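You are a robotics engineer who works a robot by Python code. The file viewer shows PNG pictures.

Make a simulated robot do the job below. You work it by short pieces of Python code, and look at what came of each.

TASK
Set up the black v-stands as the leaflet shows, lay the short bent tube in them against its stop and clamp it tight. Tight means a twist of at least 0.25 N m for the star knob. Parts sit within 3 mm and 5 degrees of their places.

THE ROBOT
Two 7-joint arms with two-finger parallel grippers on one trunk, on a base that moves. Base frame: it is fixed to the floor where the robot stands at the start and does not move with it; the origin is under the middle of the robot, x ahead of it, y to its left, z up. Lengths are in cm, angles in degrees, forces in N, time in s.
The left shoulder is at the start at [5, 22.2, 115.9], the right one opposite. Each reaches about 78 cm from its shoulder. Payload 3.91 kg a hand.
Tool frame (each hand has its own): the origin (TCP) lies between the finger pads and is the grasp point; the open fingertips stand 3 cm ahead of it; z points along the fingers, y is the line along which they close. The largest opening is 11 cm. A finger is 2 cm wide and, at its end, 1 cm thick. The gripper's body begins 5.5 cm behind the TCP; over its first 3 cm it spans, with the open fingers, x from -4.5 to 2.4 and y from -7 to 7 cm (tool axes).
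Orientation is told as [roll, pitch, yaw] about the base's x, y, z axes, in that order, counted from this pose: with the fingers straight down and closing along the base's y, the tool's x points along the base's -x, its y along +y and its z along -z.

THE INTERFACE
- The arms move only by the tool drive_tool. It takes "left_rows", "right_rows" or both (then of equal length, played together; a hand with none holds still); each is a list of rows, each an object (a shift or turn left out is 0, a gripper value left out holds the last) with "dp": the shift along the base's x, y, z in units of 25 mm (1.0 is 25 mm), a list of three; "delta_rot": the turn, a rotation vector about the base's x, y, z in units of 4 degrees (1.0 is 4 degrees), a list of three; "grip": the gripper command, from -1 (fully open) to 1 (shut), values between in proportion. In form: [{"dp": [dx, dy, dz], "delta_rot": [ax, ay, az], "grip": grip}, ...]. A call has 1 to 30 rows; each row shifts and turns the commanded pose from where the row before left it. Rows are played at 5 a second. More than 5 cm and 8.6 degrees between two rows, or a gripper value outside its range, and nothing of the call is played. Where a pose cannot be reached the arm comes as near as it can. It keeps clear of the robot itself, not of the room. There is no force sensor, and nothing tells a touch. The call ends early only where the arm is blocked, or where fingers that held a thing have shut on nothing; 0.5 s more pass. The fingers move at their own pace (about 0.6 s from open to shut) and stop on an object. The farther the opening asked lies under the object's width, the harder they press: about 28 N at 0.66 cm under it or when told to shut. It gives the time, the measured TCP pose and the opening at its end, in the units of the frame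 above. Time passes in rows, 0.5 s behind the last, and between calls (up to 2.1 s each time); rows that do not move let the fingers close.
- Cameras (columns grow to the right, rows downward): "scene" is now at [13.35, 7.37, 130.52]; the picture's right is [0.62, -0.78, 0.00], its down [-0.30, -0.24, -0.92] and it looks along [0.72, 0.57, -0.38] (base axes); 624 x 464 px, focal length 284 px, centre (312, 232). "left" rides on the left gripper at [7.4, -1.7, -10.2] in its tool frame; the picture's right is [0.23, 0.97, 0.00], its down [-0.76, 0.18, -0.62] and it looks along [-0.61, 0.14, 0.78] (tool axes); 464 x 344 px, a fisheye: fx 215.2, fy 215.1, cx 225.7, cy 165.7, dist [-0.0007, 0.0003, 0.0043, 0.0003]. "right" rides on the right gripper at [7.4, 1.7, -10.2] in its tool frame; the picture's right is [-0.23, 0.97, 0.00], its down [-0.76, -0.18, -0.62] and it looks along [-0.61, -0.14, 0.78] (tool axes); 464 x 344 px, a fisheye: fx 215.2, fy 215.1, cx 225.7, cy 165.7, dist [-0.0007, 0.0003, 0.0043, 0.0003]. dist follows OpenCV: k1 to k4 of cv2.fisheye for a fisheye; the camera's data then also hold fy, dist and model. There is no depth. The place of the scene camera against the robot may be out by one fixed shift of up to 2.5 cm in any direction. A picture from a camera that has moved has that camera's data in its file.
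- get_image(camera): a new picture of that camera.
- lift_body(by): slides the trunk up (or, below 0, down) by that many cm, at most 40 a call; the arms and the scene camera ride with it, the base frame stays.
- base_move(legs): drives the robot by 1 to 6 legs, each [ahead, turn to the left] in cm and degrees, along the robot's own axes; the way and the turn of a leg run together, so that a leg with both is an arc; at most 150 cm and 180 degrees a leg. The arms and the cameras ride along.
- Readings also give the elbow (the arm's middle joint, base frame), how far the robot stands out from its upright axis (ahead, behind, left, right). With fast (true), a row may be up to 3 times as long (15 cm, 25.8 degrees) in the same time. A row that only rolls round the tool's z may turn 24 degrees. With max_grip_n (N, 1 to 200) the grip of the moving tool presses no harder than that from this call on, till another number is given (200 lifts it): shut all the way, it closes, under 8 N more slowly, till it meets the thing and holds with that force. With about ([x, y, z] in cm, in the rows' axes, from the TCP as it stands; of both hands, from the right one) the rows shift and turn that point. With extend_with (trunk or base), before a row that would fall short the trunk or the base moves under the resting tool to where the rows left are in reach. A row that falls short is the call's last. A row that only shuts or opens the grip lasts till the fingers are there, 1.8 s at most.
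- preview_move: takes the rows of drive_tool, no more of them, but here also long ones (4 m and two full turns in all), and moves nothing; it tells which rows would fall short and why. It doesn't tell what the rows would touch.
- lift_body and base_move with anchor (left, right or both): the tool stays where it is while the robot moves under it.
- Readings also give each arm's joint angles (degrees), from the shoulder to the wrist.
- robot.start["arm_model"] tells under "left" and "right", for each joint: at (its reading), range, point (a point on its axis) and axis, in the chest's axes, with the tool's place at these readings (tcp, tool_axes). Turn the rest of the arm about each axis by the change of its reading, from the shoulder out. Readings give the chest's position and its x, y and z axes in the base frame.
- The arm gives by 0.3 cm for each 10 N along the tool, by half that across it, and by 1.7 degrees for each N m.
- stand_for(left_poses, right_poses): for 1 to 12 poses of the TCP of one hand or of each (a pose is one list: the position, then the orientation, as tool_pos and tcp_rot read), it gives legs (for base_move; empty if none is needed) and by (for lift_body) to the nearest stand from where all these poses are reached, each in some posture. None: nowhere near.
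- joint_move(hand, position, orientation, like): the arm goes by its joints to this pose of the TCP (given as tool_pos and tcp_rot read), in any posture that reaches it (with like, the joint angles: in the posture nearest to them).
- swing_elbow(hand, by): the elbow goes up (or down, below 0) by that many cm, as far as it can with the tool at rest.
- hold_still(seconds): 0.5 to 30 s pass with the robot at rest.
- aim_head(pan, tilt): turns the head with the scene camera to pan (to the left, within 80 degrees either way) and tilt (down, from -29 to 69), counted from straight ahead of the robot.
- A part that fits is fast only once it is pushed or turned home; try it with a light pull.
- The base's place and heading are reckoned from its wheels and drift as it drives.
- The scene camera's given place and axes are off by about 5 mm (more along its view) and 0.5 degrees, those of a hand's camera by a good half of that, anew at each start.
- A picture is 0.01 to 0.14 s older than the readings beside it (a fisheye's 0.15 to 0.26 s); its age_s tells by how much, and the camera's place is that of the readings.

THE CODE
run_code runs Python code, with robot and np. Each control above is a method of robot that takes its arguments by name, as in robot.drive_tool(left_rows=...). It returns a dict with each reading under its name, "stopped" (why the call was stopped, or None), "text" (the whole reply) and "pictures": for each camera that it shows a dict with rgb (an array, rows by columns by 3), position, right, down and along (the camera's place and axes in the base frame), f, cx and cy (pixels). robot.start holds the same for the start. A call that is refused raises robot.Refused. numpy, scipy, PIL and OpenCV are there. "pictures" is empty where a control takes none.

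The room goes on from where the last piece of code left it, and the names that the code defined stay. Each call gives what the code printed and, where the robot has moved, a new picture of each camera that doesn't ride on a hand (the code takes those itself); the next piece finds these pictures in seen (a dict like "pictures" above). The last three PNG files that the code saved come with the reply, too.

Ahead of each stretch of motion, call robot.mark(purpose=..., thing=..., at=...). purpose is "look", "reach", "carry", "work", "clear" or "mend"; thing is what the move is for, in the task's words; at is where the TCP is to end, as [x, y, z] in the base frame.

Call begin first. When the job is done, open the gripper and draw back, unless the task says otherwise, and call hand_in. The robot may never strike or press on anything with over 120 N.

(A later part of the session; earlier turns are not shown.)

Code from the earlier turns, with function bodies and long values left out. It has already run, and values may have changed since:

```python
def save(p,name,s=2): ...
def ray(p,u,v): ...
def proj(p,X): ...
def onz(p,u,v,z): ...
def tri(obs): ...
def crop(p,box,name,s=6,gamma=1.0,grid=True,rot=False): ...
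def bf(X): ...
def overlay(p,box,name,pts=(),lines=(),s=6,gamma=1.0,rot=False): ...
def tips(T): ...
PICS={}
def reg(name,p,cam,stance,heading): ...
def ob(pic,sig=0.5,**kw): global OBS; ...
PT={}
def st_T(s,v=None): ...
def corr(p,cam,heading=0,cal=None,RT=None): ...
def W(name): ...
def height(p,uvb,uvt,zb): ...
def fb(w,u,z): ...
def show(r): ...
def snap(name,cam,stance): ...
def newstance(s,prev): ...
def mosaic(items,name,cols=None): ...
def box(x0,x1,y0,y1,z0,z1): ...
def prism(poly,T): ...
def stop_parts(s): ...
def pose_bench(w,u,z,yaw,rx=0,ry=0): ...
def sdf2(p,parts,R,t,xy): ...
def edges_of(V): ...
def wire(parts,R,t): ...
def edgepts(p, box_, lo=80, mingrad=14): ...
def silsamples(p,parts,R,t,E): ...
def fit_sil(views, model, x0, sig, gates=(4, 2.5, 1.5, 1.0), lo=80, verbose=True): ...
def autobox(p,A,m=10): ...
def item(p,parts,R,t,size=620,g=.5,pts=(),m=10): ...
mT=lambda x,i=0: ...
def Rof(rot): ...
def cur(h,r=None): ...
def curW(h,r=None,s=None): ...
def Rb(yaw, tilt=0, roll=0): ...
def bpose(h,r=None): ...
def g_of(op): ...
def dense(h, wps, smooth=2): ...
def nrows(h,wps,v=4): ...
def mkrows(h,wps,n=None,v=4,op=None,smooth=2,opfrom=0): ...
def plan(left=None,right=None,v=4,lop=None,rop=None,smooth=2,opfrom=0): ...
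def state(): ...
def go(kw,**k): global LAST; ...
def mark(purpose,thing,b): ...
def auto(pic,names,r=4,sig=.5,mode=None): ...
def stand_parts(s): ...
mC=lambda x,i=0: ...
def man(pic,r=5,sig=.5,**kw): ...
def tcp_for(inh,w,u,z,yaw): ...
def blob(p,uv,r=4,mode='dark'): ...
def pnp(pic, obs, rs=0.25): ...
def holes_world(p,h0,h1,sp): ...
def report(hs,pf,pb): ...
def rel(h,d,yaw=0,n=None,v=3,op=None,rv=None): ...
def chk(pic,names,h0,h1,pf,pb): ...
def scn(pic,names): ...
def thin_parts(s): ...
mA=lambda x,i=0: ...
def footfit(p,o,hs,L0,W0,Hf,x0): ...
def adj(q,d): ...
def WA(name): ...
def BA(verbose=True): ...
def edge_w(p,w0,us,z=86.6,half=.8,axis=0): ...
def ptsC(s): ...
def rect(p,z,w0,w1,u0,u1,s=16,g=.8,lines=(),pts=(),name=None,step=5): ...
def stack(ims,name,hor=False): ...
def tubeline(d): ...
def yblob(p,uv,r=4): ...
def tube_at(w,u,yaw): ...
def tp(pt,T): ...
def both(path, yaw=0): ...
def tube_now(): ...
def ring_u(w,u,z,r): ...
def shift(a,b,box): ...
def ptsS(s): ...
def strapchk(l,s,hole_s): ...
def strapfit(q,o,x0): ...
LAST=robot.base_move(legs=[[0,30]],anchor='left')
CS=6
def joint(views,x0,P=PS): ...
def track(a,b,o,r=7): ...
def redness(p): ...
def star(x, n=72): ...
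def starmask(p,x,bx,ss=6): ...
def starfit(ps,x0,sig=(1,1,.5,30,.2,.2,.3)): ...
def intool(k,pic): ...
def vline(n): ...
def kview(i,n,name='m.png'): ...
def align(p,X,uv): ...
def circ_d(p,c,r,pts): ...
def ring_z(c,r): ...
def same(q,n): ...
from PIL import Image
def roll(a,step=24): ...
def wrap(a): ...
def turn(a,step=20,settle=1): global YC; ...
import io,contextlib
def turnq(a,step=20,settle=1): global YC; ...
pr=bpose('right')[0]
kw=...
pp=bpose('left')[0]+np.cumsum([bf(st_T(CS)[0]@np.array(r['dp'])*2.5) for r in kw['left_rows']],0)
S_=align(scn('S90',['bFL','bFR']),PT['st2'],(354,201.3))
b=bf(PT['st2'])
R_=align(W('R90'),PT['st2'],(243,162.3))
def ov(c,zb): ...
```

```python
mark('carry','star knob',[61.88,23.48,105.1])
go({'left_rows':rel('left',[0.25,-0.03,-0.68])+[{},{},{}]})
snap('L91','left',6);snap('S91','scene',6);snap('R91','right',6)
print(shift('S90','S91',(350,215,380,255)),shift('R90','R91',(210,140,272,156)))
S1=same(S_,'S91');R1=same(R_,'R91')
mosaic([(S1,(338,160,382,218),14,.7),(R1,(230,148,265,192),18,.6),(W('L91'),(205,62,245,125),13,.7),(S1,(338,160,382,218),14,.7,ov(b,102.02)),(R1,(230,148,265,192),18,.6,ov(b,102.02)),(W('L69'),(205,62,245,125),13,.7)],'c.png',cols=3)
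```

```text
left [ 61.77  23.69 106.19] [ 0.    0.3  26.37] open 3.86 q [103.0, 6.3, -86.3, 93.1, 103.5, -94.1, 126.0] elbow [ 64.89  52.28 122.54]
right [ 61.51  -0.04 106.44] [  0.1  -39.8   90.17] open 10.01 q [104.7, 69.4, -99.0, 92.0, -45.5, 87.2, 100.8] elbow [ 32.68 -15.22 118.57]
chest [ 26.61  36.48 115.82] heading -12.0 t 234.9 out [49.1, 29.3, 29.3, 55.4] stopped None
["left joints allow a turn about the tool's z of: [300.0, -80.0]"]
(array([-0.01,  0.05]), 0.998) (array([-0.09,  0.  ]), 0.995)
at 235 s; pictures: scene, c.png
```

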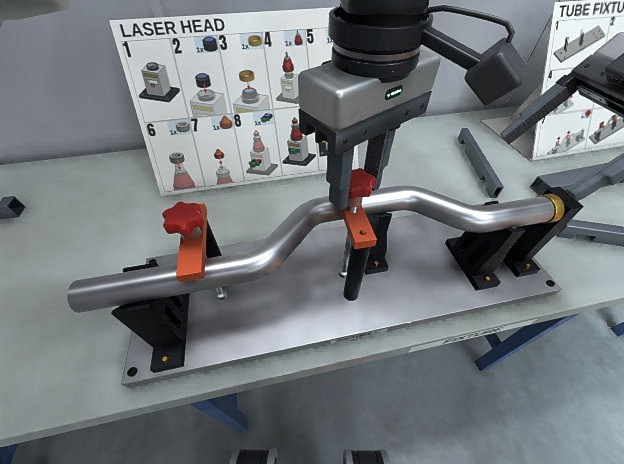

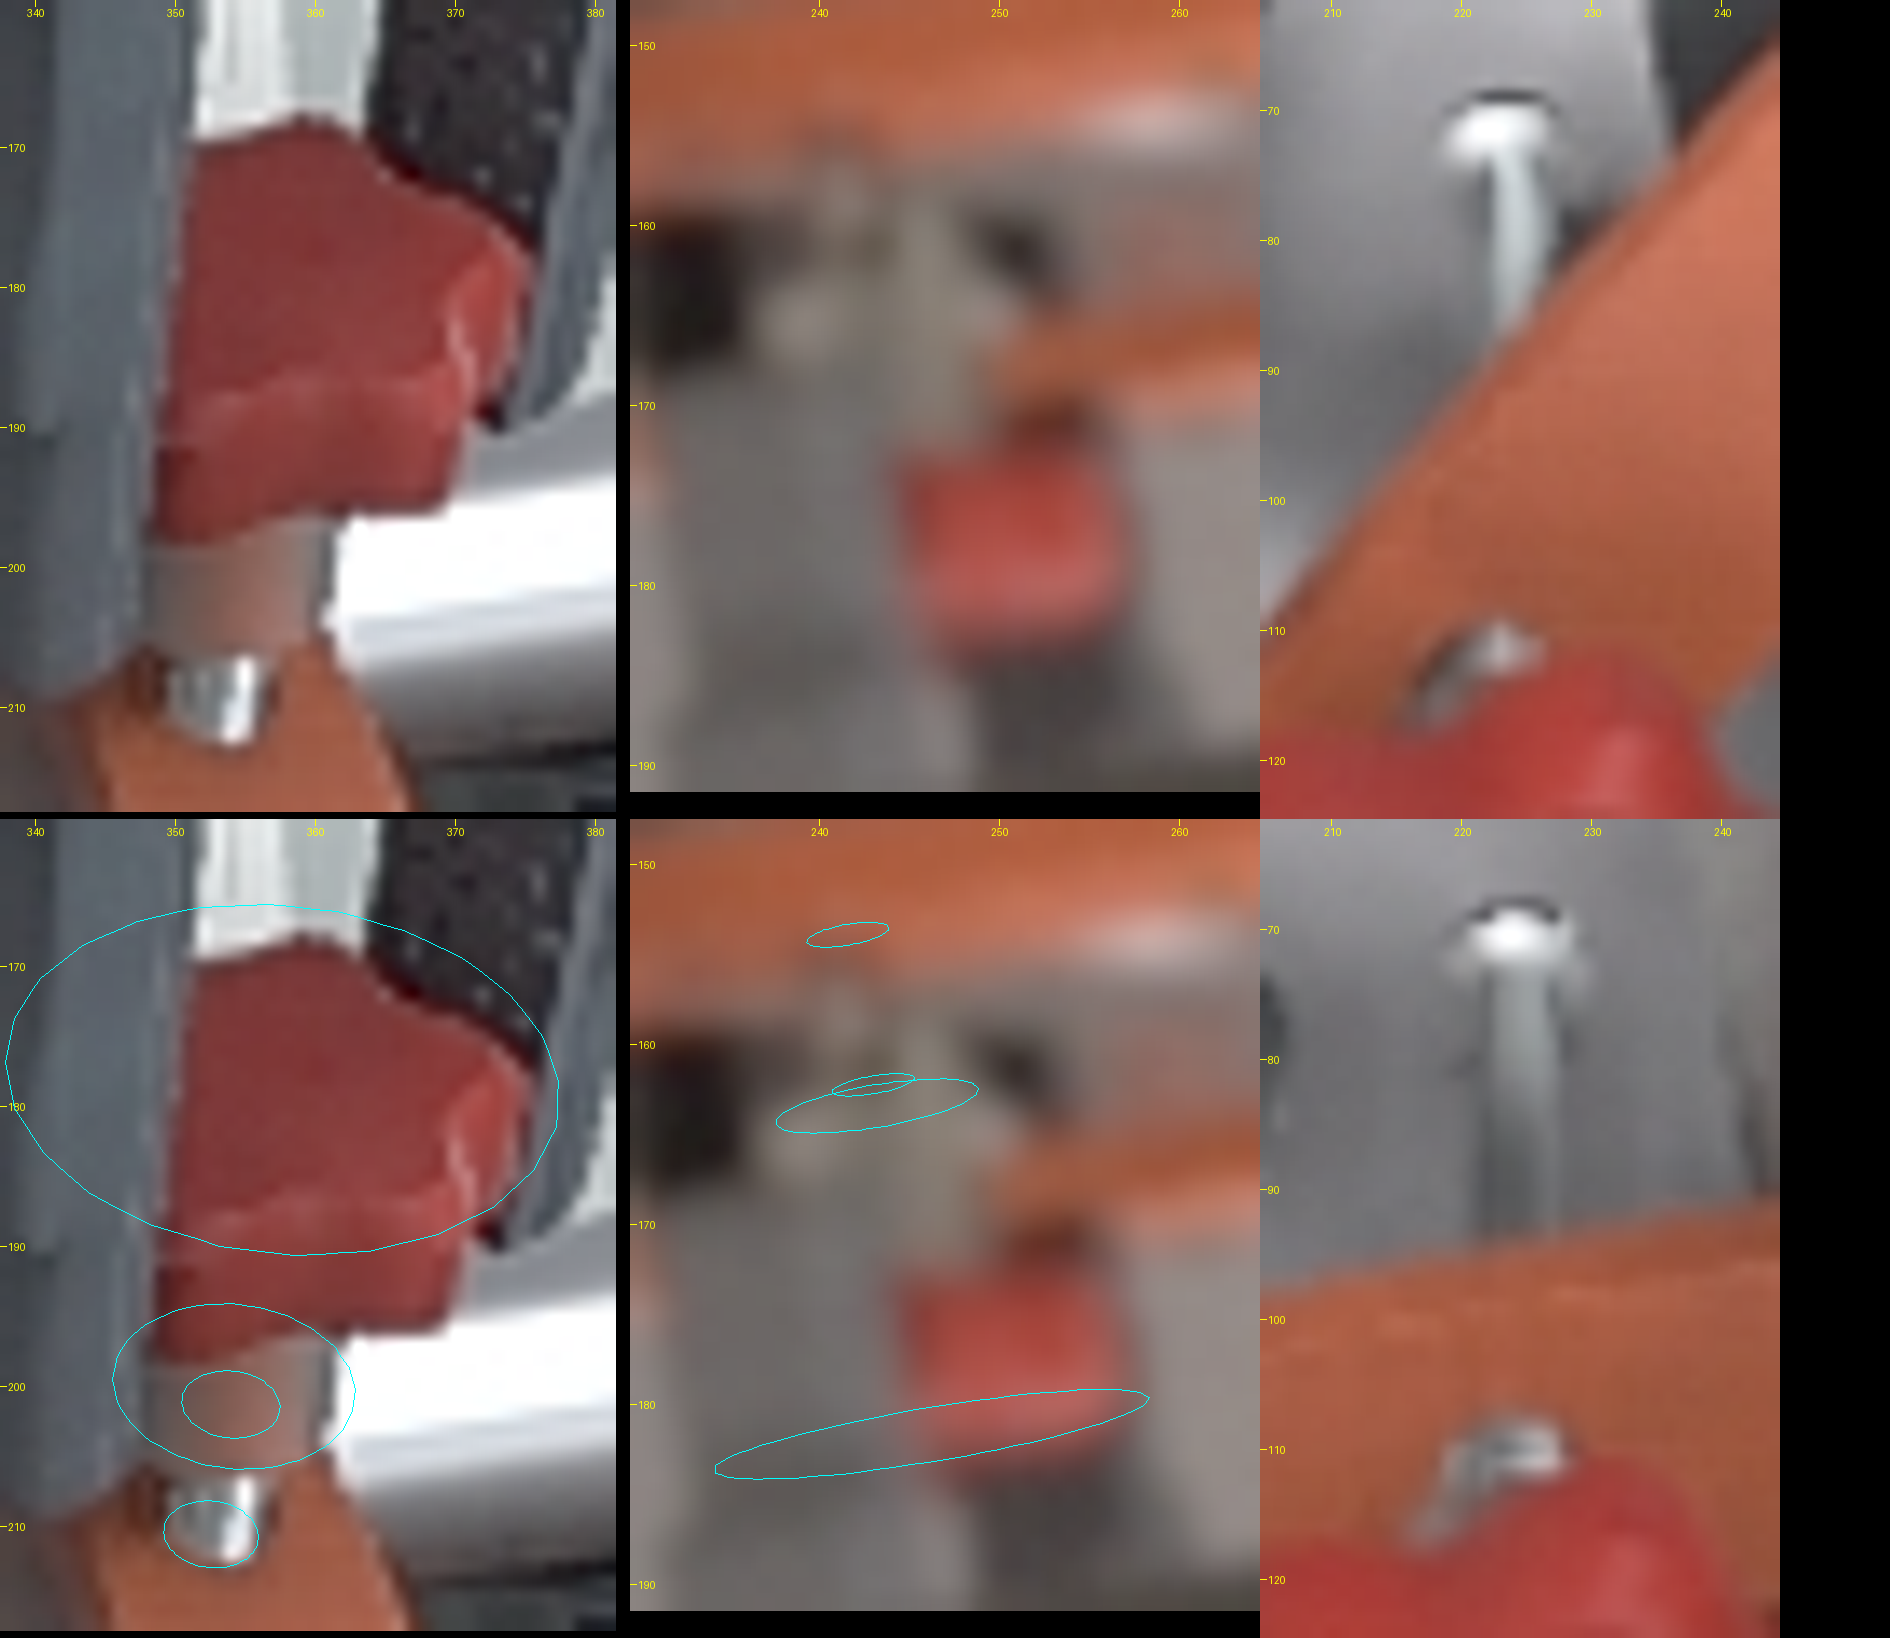

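```python
go({'left_rows':rel('left',[0.07,-0.16,-0.1])+rel('left',[0,0,-0.75],n=2)+[{},{}]})
snap('L92','left',6);snap('S92','scene',6);snap('R92','right',6)
S1=same(S_,'S92');R1=same(R_,'R92'); zb=bpose('left')[0][2]-4.25
mosaic([(S1,(338,160,382,218),14,.7,ov(b,zb)),(R1,(230,148,265,192),18,.6,ov(b,zb)),(W('L92'),(185,62,265,180),7,.7)],'c.png',cols=3)
```

```text
left [ 61.87  23.58 105.28] [ 0.    0.3  26.37] open 3.86 q [102.1, 6.0, -87.0, 93.0, 102.6, -93.4, 126.1] elbow [ 64.8   52.38 122.18]
right [ 61.5   -0.05 106.44] [  0.1  -39.9   90.17] open 10.01 q [104.7, 69.4, -99.0, 92.0, -45.5, 87.2, 100.8] elbow [ 32.68 -15.22 118.57]
chest [ 26.6   36.49 115.82] heading -12.0 t 236.0 out [49.1, 29.3, 29.3, 55.4] stopped None
["left joints allow a turn about the tool's z of: [300.0, -50.0]"]
at 236 s; pictures: scene, c.png
```

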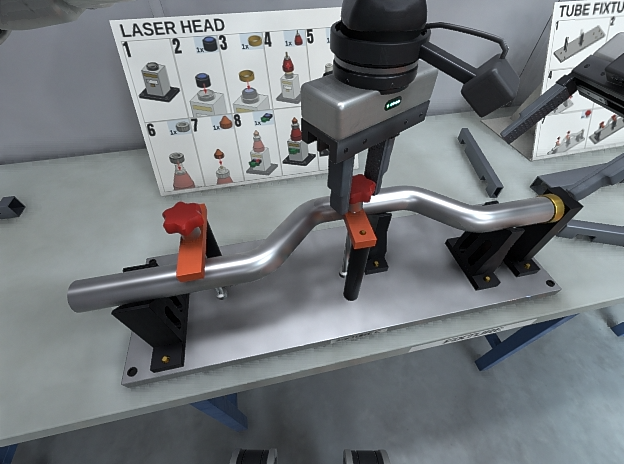

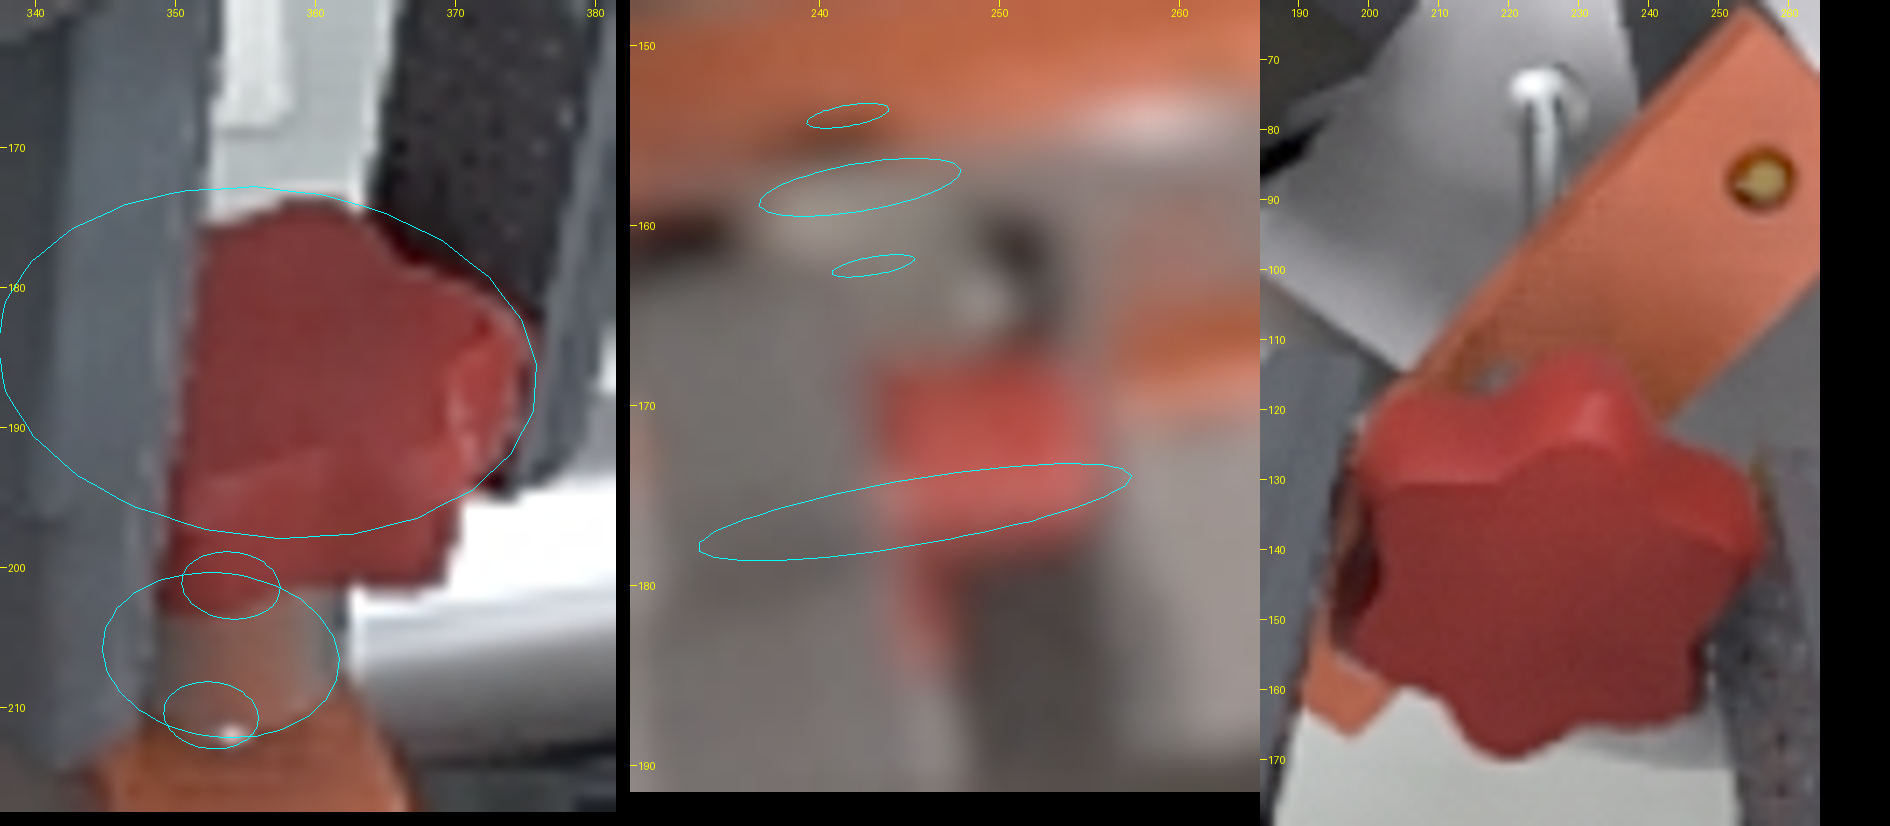

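```python
mark('work','star knob',[61.87,23.58,104.9])
YC=26.1
kw={'left_rows':rel('left',[0,0,-0.52])+roll(-288)}
print(robot.preview_move(**kw)['text'])
go({'left_rows':rel('left',[0,0,-0.52])+[{}]})
```

```text
every row is in reach
left [ 61.76  23.53 105.32] [-0.1   0.4  26.17] open 3.86 q [101.9, 6.1, -87.0, 93.2, 102.4, -93.1, 126.0] elbow [ 64.92  52.36 121.87]
right [ 61.48  -0.08 106.4 ] [  0.   -39.9   90.17] open 10.01 q [104.6, 69.4, -99.0, 91.9, -45.6, 87.1, 100.6] elbow [ 32.9  -15.25 118.81]
chest [ 26.62  36.47 115.84] heading -12.0 t 236.7 out [49.1, 29.3, 29.3, 55.4] stopped None
["left joints allow a turn about the tool's z of: [300.0, -80.0]"]
at 237 s; pictures: scene
```

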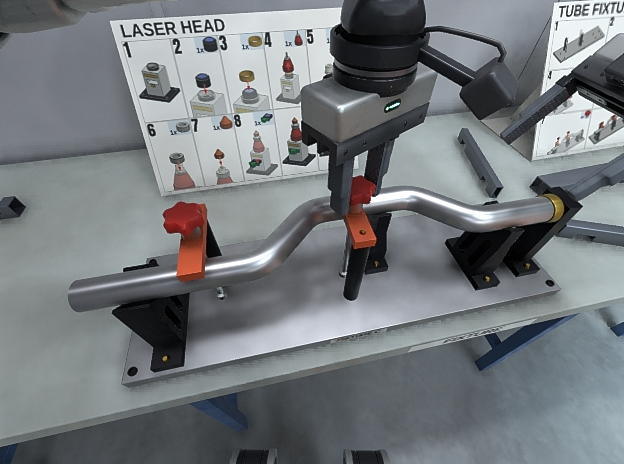

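```python
for a in (-146,-146):
    lag=turnq(a,step=21)
    if abs(lag)>0.9 or LAST['stopped']: break
snap('L93','left',6);snap('S93','scene',6);snap('R93','right',6)
S1=same(S_,'S93');R1=same(R_,'R93'); zb=bpose('left')[0][2]-4.25
mosaic([(S1,(330,160,382,218),12,.7,ov(b,zb)),(R1,(225,148,265,192),16,.6,ov(b,zb)),(W('L93'),(185,62,265,180),6,.7)],'c.png',cols=3)
state()
```

```text
>>> pos [ 61.85  23.58 105.16] e [  -0.2     0.1  -119.73] lag 0.17 open 3.86 j7 -19.0 t 238.5 None
>>> pos [ 61.78  23.4  104.99] e [-0.1   0.2  94.27] lag 0.17 open 3.86 j7 -164.4 t 240.4 None
left [ 61.78  23.4  104.99] [-0.1   0.2  94.27] open 3.86 q [92.7, 4.7, -77.1, 93.3, 93.4, -102.7, -164.4] elbow [ 65.61  51.55 117.55]
right [ 61.49  -0.08 106.41] [  0.1  -40.    90.07] open 10.01 q [104.7, 69.4, -99.0, 91.8, -45.5, 87.2, 100.7] elbow [ 33.02 -15.24 118.68]
chest [ 26.68  36.46 115.7 ] heading -12.0 t 240.4 out [49.1, 29.3, 29.3, 55.4] stopped None
at 240 s; pictures: scene, c.png
```

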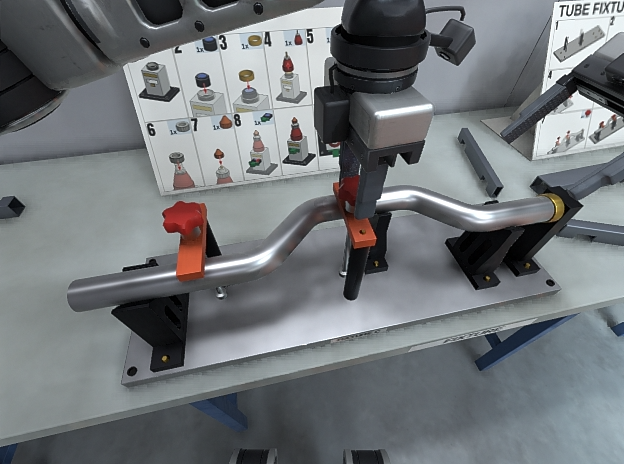

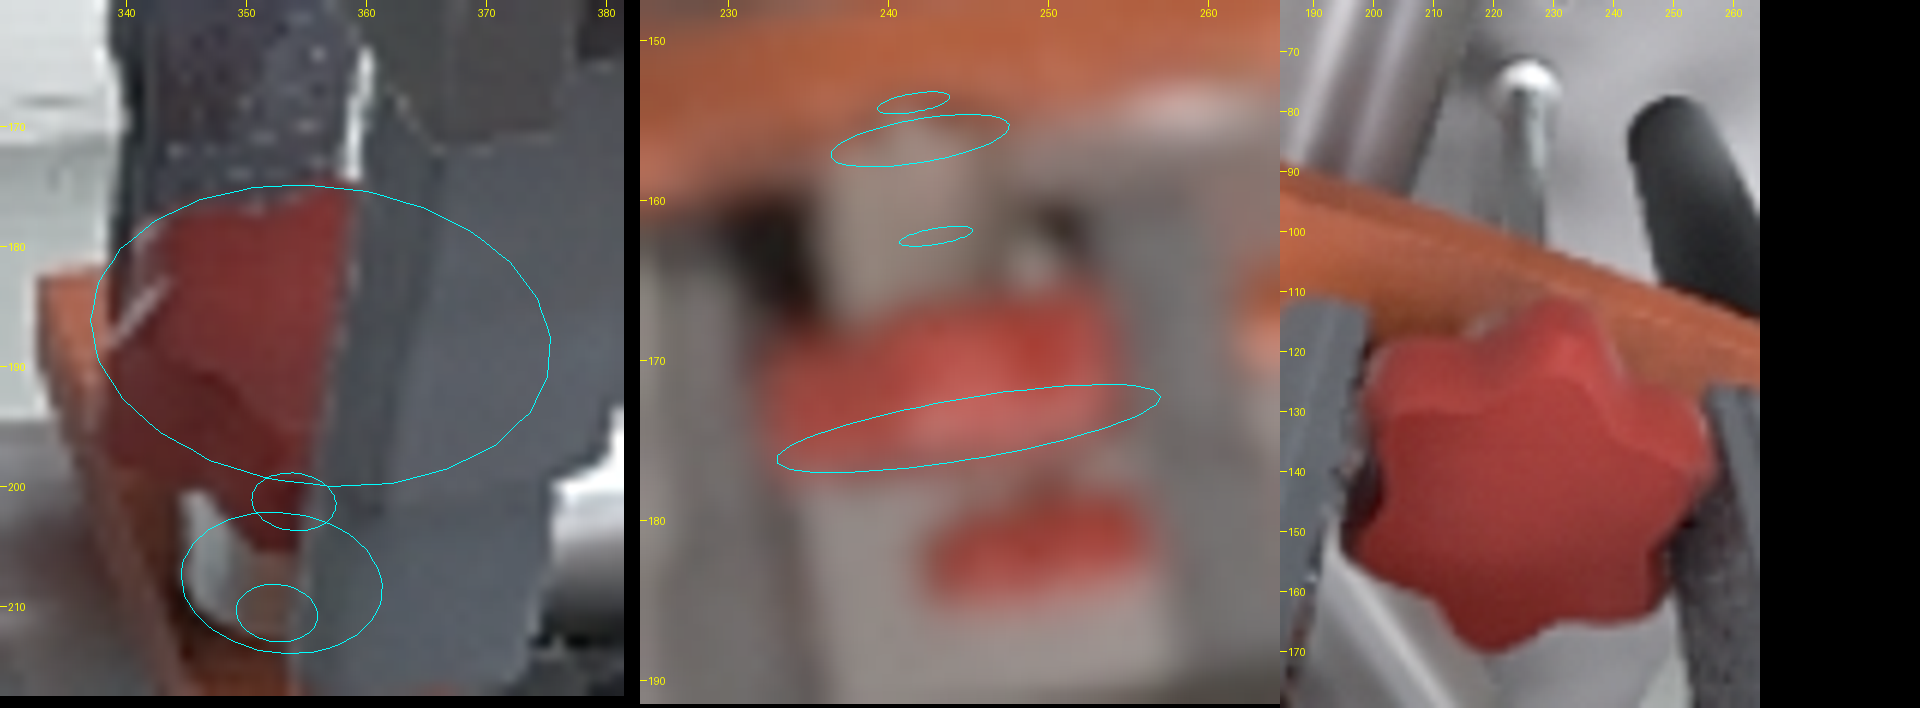

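```python
go({'left_rows':[{'grip':g_of(5.6)}]+roll(300)+[{}]}); YC+=300
snap('L94','left',6);snap('S94','scene',6);snap('R94','right',6)
mosaic([(W('S94'),(330,160,382,222),12,.7),(W('R94'),(225,148,265,192),16,.6),(W('L94'),(185,62,275,180),6,.7)],'c.png',cols=3)
```

```text
left [ 61.94  23.56 104.81] [-0.1   0.1  34.27] open 5.54 q [108.9, 6.0, -95.0, 93.3, 108.7, -85.9, 132.2] elbow [ 64.23  52.48 125.36]
right [ 61.5   -0.02 106.38] [  0.1  -39.7   90.17] open 10.01 q [104.7, 69.4, -99.0, 91.8, -45.5, 87.2, 100.8] elbow [ 33.12 -15.5  118.64]
chest [ 26.72  36.37 115.68] heading -12.0 t 244.0 out [49.2, 29.3, 29.3, 55.4] stopped None
["left joints allow a turn about the tool's z of: [300.0, -70.0]"]
at 244 s; pictures: scene, c.png
```

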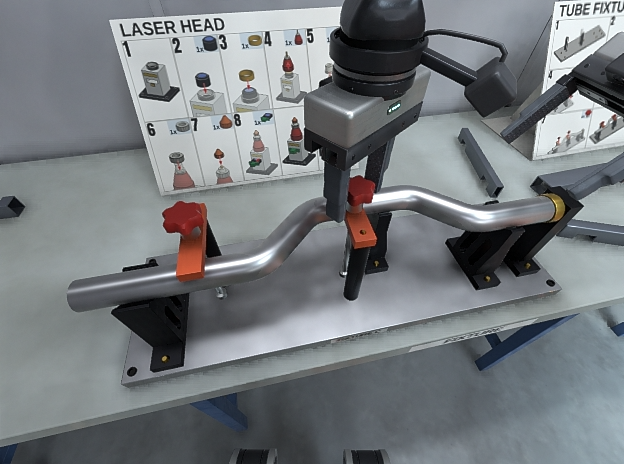

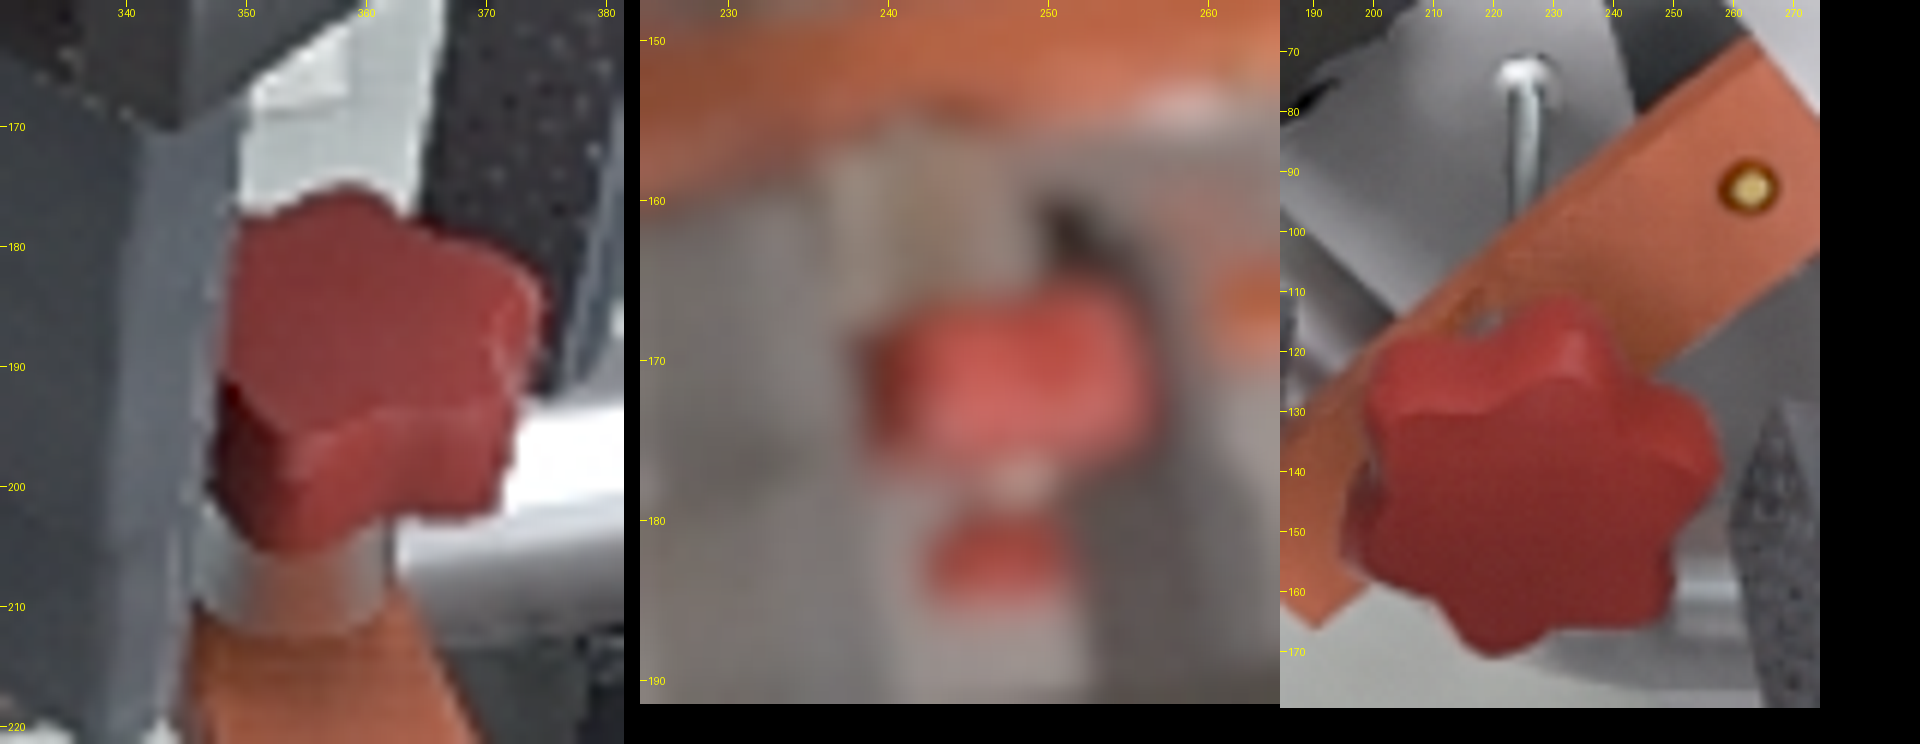

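```python
def stroke(i,chunks=(-150,-150),d=(0,0,-0.11),lim=0.85):
    global YC
    with contextlib.redirect_stdout(io.StringIO()):
        go({'left_rows':[{'grip':1.0}]+rel('left',list(d))})
    for a in chunks:
        lag=turnq(a,step=22)
        if abs(lag)>lim or LAST['stopped']: return False
    go({'left_rows':[{'grip':g_of(5.6)}]+roll(300)+[{}]}); YC+=300
    snap('L%d'%i,'left',6);snap('S%d'%i,'scene',6);snap('R%d'%i,'right',6)
    print('sink',shift('S94','S%d'%i,(351,174,374,208)),shift('S94','S%d'%i,(348,222,380,255)))
    return True
mark('work','star knob',[61.85,23.53,104.6])
ok=stroke(95,d=(-0.06,-0.03,-0.11)) and stroke(96)
print(ok)
if ok: mosaic([(W('S96'),(330,160,382,222),12,.7),(W('R96'),(225,148,265,192),16,.6),(W('L96'),(185,62,275,180),6,.7)],'c.png',cols=3)
```

```text
>>> pos [ 61.82  23.33 104.82] e [  -0.1     0.   -116.03] lag -0.13 open 3.89 j7 -15.7 t 247.0 None
>>> pos [ 61.79  23.46 104.69] e [-0.1   0.1  93.97] lag -0.13 open 3.89 j7 -164.8 t 248.7 None
left [ 61.94  23.52 104.61] [ 0.1  -0.1  34.47] open 5.56 q [108.5, 5.7, -95.1, 93.3, 108.2, -86.1, 132.6] elbow [ 64.03  52.52 124.69]
right [ 61.51  -0.01 106.36] [  0.1  -39.8   90.27] open 10.01 q [104.6, 69.4, -99.0, 91.9, -45.5, 87.1, 100.7] elbow [ 33.07 -15.12 118.22]
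chest [ 26.6   36.45 115.89] heading -12.0 t 252.2 out [49.2, 29.3, 29.3, 55.4] stopped None
["left joints allow a turn about the tool's z of: [300.0, -70.0]"]
sink (array([-0.24,  1.14]), 0.969) (array([-0.13,  0.43]), 0.987)
>>> pos [ 61.85  23.51 104.63] e [   0.2     0.1  -116.23] lag -0.33 open 3.89 j7 -15.6 t 255.1 None
>>> pos [ 61.82  23.56 104.55] e [ 0.2   0.   93.97] lag -0.13 open 3.89 j7 -164.9 t 256.9 None
left [ 61.97  23.46 104.6 ] [ 0.2   0.   34.67] open 5.6 q [108.2, 5.6, -94.8, 93.2, 108.1, -86.3, 132.9] elbow [ 63.91  52.25 124.9 ]
right [ 61.51  -0.01 106.36] [  0.2  -39.7   90.07] open 10.01 q [104.6, 69.4, -99.0, 91.9, -45.5, 87.2, 100.7] elbow [ 32.88 -15.44 118.57]
chest [ 26.69  36.42 115.72] heading -12.0 t 260.4 out [49.2, 29.3, 29.3, 55.4] stopped None
["left joints allow a turn about the tool's z of: [300.0, -40.0]"]
sink (array([-0.13,  1.55]), 0.919) (array([-0.07,  0.31]), 0.99)
True
at 260 s; pictures: scene, c.png
```

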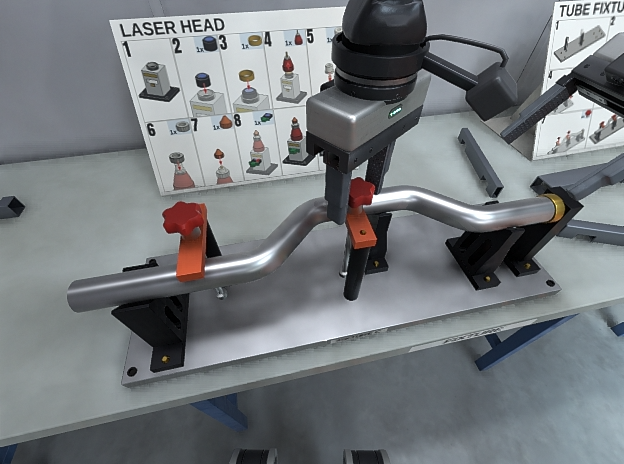

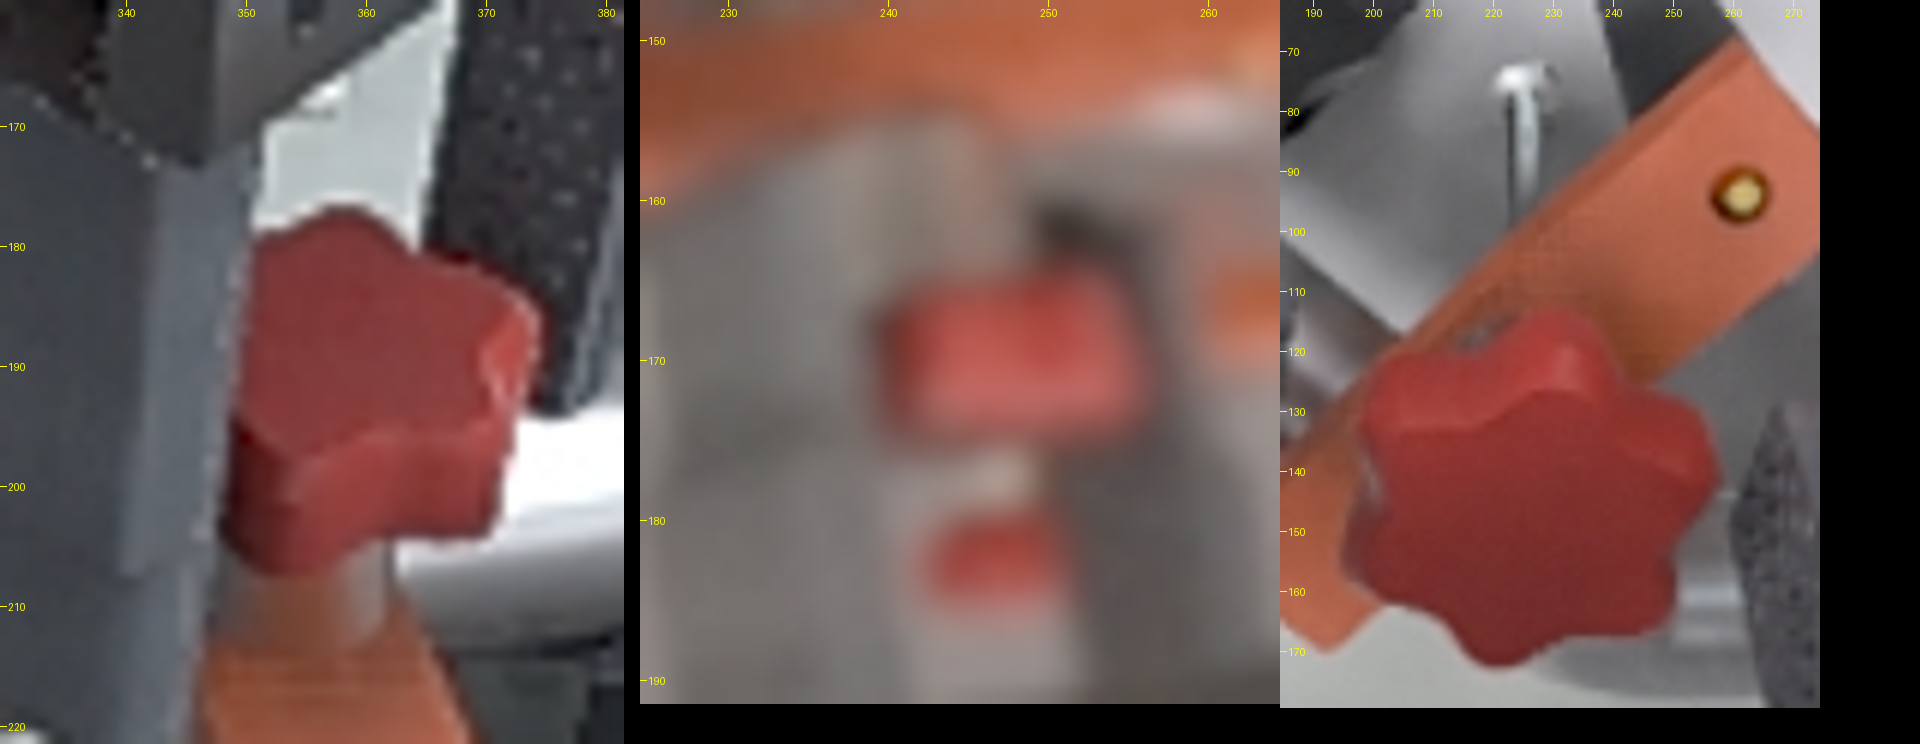

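```python
mark('work','star knob',[61.85,23.53,104.35])
ok=stroke(97,chunks=(-100,)*3,d=(-0.04,0,-0.1),lim=0.55) and stroke(98,chunks=(-75,-75,-50,-50,-50),d=(0,0,-0.1),lim=0.55)
print(ok)
if not ok: snap('L98','left',6);snap('S98','scene',6);snap('R98','right',6)
mosaic([(W('S98'),(330,160,382,222),12,.7),(W('R98'),(225,148,265,192),16,.6),(W('L98'),(185,62,275,180),6,.7)],'c.png',cols=3)
```

```text
>>> pos [ 61.8   23.53 104.54] e [  0.4    0.1  -66.23] lag -0.33 open 3.9 j7 34.0 t 262.6 None
>>> pos [ 61.84  23.51 104.5 ] e [   0.2     0.1  -165.73] lag 0.17 open 3.9 j7 -64.8 t 263.9 None
>>> pos [ 61.89  23.43 104.43] e [ 0.3   0.1  94.27] lag 0.17 open 3.9 j7 -164.6 t 265.3 None
left [ 61.89  23.35 104.5 ] [ 0.   -0.1  34.17] open 5.59 q [108.2, 5.5, -95.0, 93.1, 108.0, -86.1, 132.5] elbow [ 64.15  52.17 124.81]
right [ 61.49  -0.01 106.37] [  0.1  -39.9   90.07] open 10.01 q [104.6, 69.4, -99.0, 91.9, -45.5, 87.2, 100.7] elbow [ 32.88 -15.44 118.57]
chest [ 26.68  36.42 115.72] heading -12.0 t 268.8 out [49.2, 29.3, 29.3, 55.4] stopped None
["left joints allow a turn about the tool's z of: [300.0, -40.0]"]
sink (array([-0.15,  2.2 ]), 0.842) (array([-0.14,  0.2 ]), 0.987)
>>> pos [ 61.88  23.48 104.52] e [  0.2    0.1  -41.13] lag -0.23 open 3.9 j7 58.7 t 271.2 None
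>>> pos [ 61.91  23.49 104.49] e [   0.1     0.2  -115.93] lag -0.03 open 3.9 j7 -15.3 t 272.4 None
>>> pos [ 61.91  23.58 104.35] e [   0.1     0.1  -166.03] lag -0.13 open 3.9 j7 -65.2 t 273.3 None
>>> pos [ 61.9   23.56 104.34] e [  0.2    0.1  144.47] lag 0.37 open 3.9 j7 -114.6 t 274.3 None
>>> pos [ 61.95  23.29 104.42] e [ 0.    0.3  94.97] lag 0.87 open 3.82 j7 -163.8 t 275.3 None
False
at 275 s; pictures: scene, c.png
```

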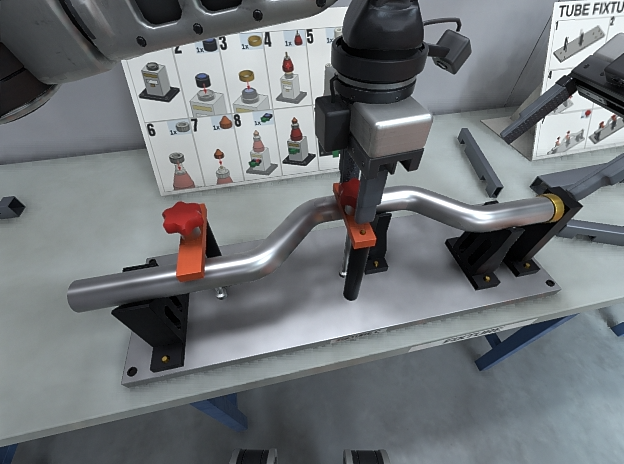

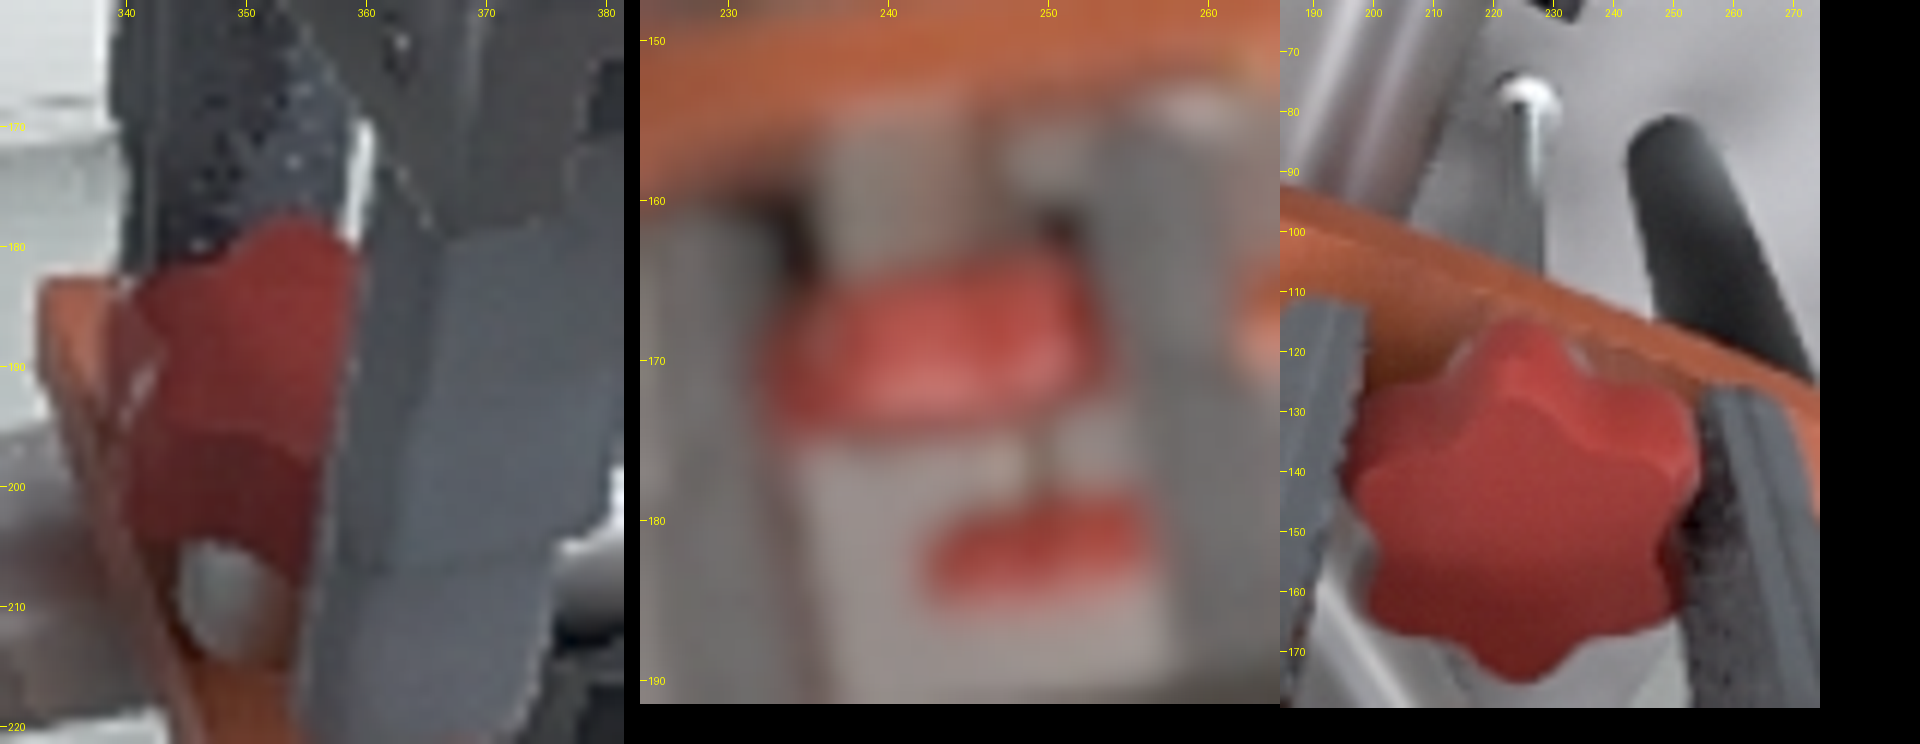

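```python
y0=bpose('left')[1][2]; j0=LAST['left_joint angles'][6]
mark('clear','star knob',[61.9,23.4,104.35])
go({'left_rows':[{'grip':g_of(6)},{}]})
print('spring-back',y0-bpose('left')[1][2],j0-LAST['left_joint angles'][6])
snap('L99','left',6);snap('S99','scene',6);snap('R99','right',6)
mosaic([(W('S98'),(330,160,382,222),10,.7),(W('R98'),(225,148,265,192),14,.6),(W('L98'),(185,62,275,180),5,.7),(W('S99'),(330,160,382,222),10,.7),(W('R99'),(225,148,265,192),14,.6),(W('L99'),(185,62,275,180),5,.7)],'c.png',cols=3)
```

```text
left [ 62.    23.44 104.31] [ 0.1   0.2  94.07] open 6.01 q [94.2, 5.3, -80.2, 93.4, 94.8, -99.7, -165.0] elbow [ 65.47  51.68 118.18]
right [ 61.5   -0.02 106.37] [  0.1  -39.7   90.17] open 10.01 q [104.6, 69.4, -99.0, 91.9, -45.5, 87.1, 100.7] elbow [ 32.91 -15.6  118.67]
chest [ 26.62  36.49 115.7 ] heading -12.0 t 276.1 out [49.2, 29.3, 29.3, 55.4] stopped None
["left joints allow a turn about the tool's z of: [0.0, -340.0]"]
spring-back 0.9000000000000057 1.1999999999999886
at 276 s; pictures: scene, c.png
```

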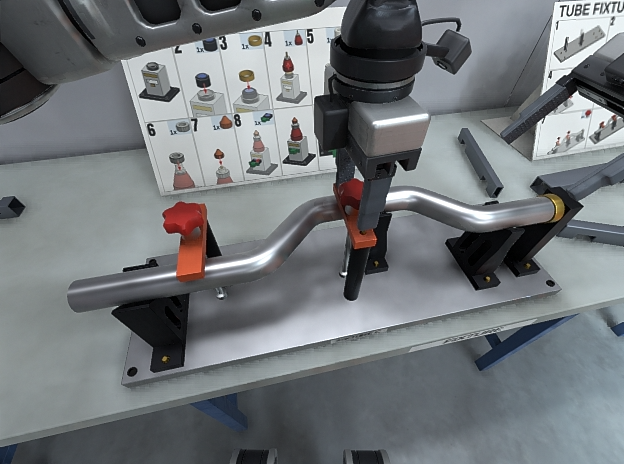

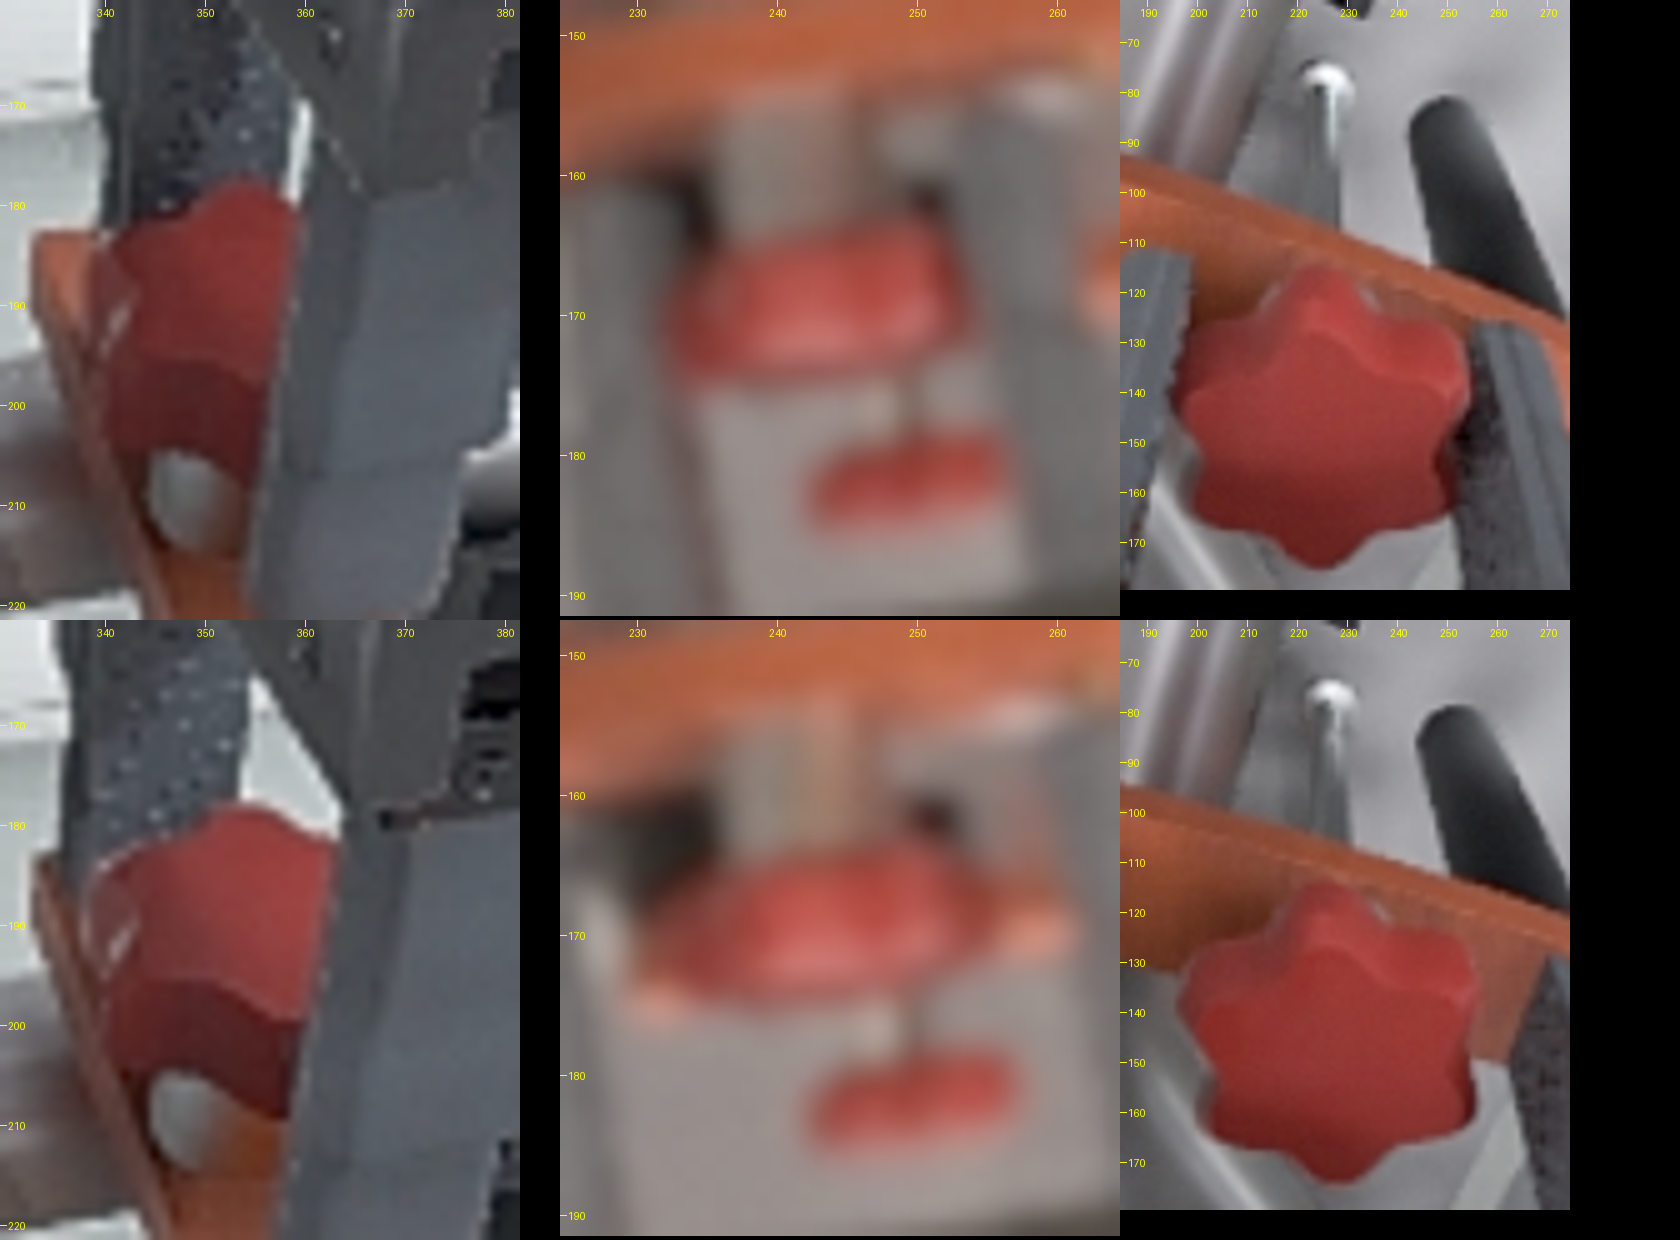

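```python
pl=bpose('left')[0]; pr=bpose('right')[0]
kw=plan(left=[(pl+[0,0,5],Rb(100)),([58,45,117],Rb(175))],right=[(pr+[-4,-5,8],None)])
print(len(kw['left_rows'])); 
pp=pl+np.cumsum([bf(st_T(CS)[0]@np.array(r['dp'])*2.5) for r in kw['left_rows']],0); print(np.c_[pp,94+np.cumsum([r['delta_rot'][2]*4 for r in kw['left_rows']])])
print(robot.preview_move(**kw)['text'])
```

```text
12
[[ 62.    23.44 106.21  96.25]
 [ 61.9   24.01 109.32 101.53]
 [ 61.5   26.15 110.27 109.33]
 [ 61.1   28.33 111.05 116.93]
 [ 60.68  30.57 111.85 124.73]
 [ 60.27  32.76 112.63 132.33]
 [ 59.86  35.   113.43 140.13]
 [ 59.44  37.24 114.23 147.93]
 [ 59.04  39.42 115.01 155.53]
 [ 58.62  41.67 115.81 163.33]
 [ 58.2   43.91 116.61 171.13]
 [ 58.    45.   117.   174.93]]
every row is in reach
at 276 s; pictures: scene
```

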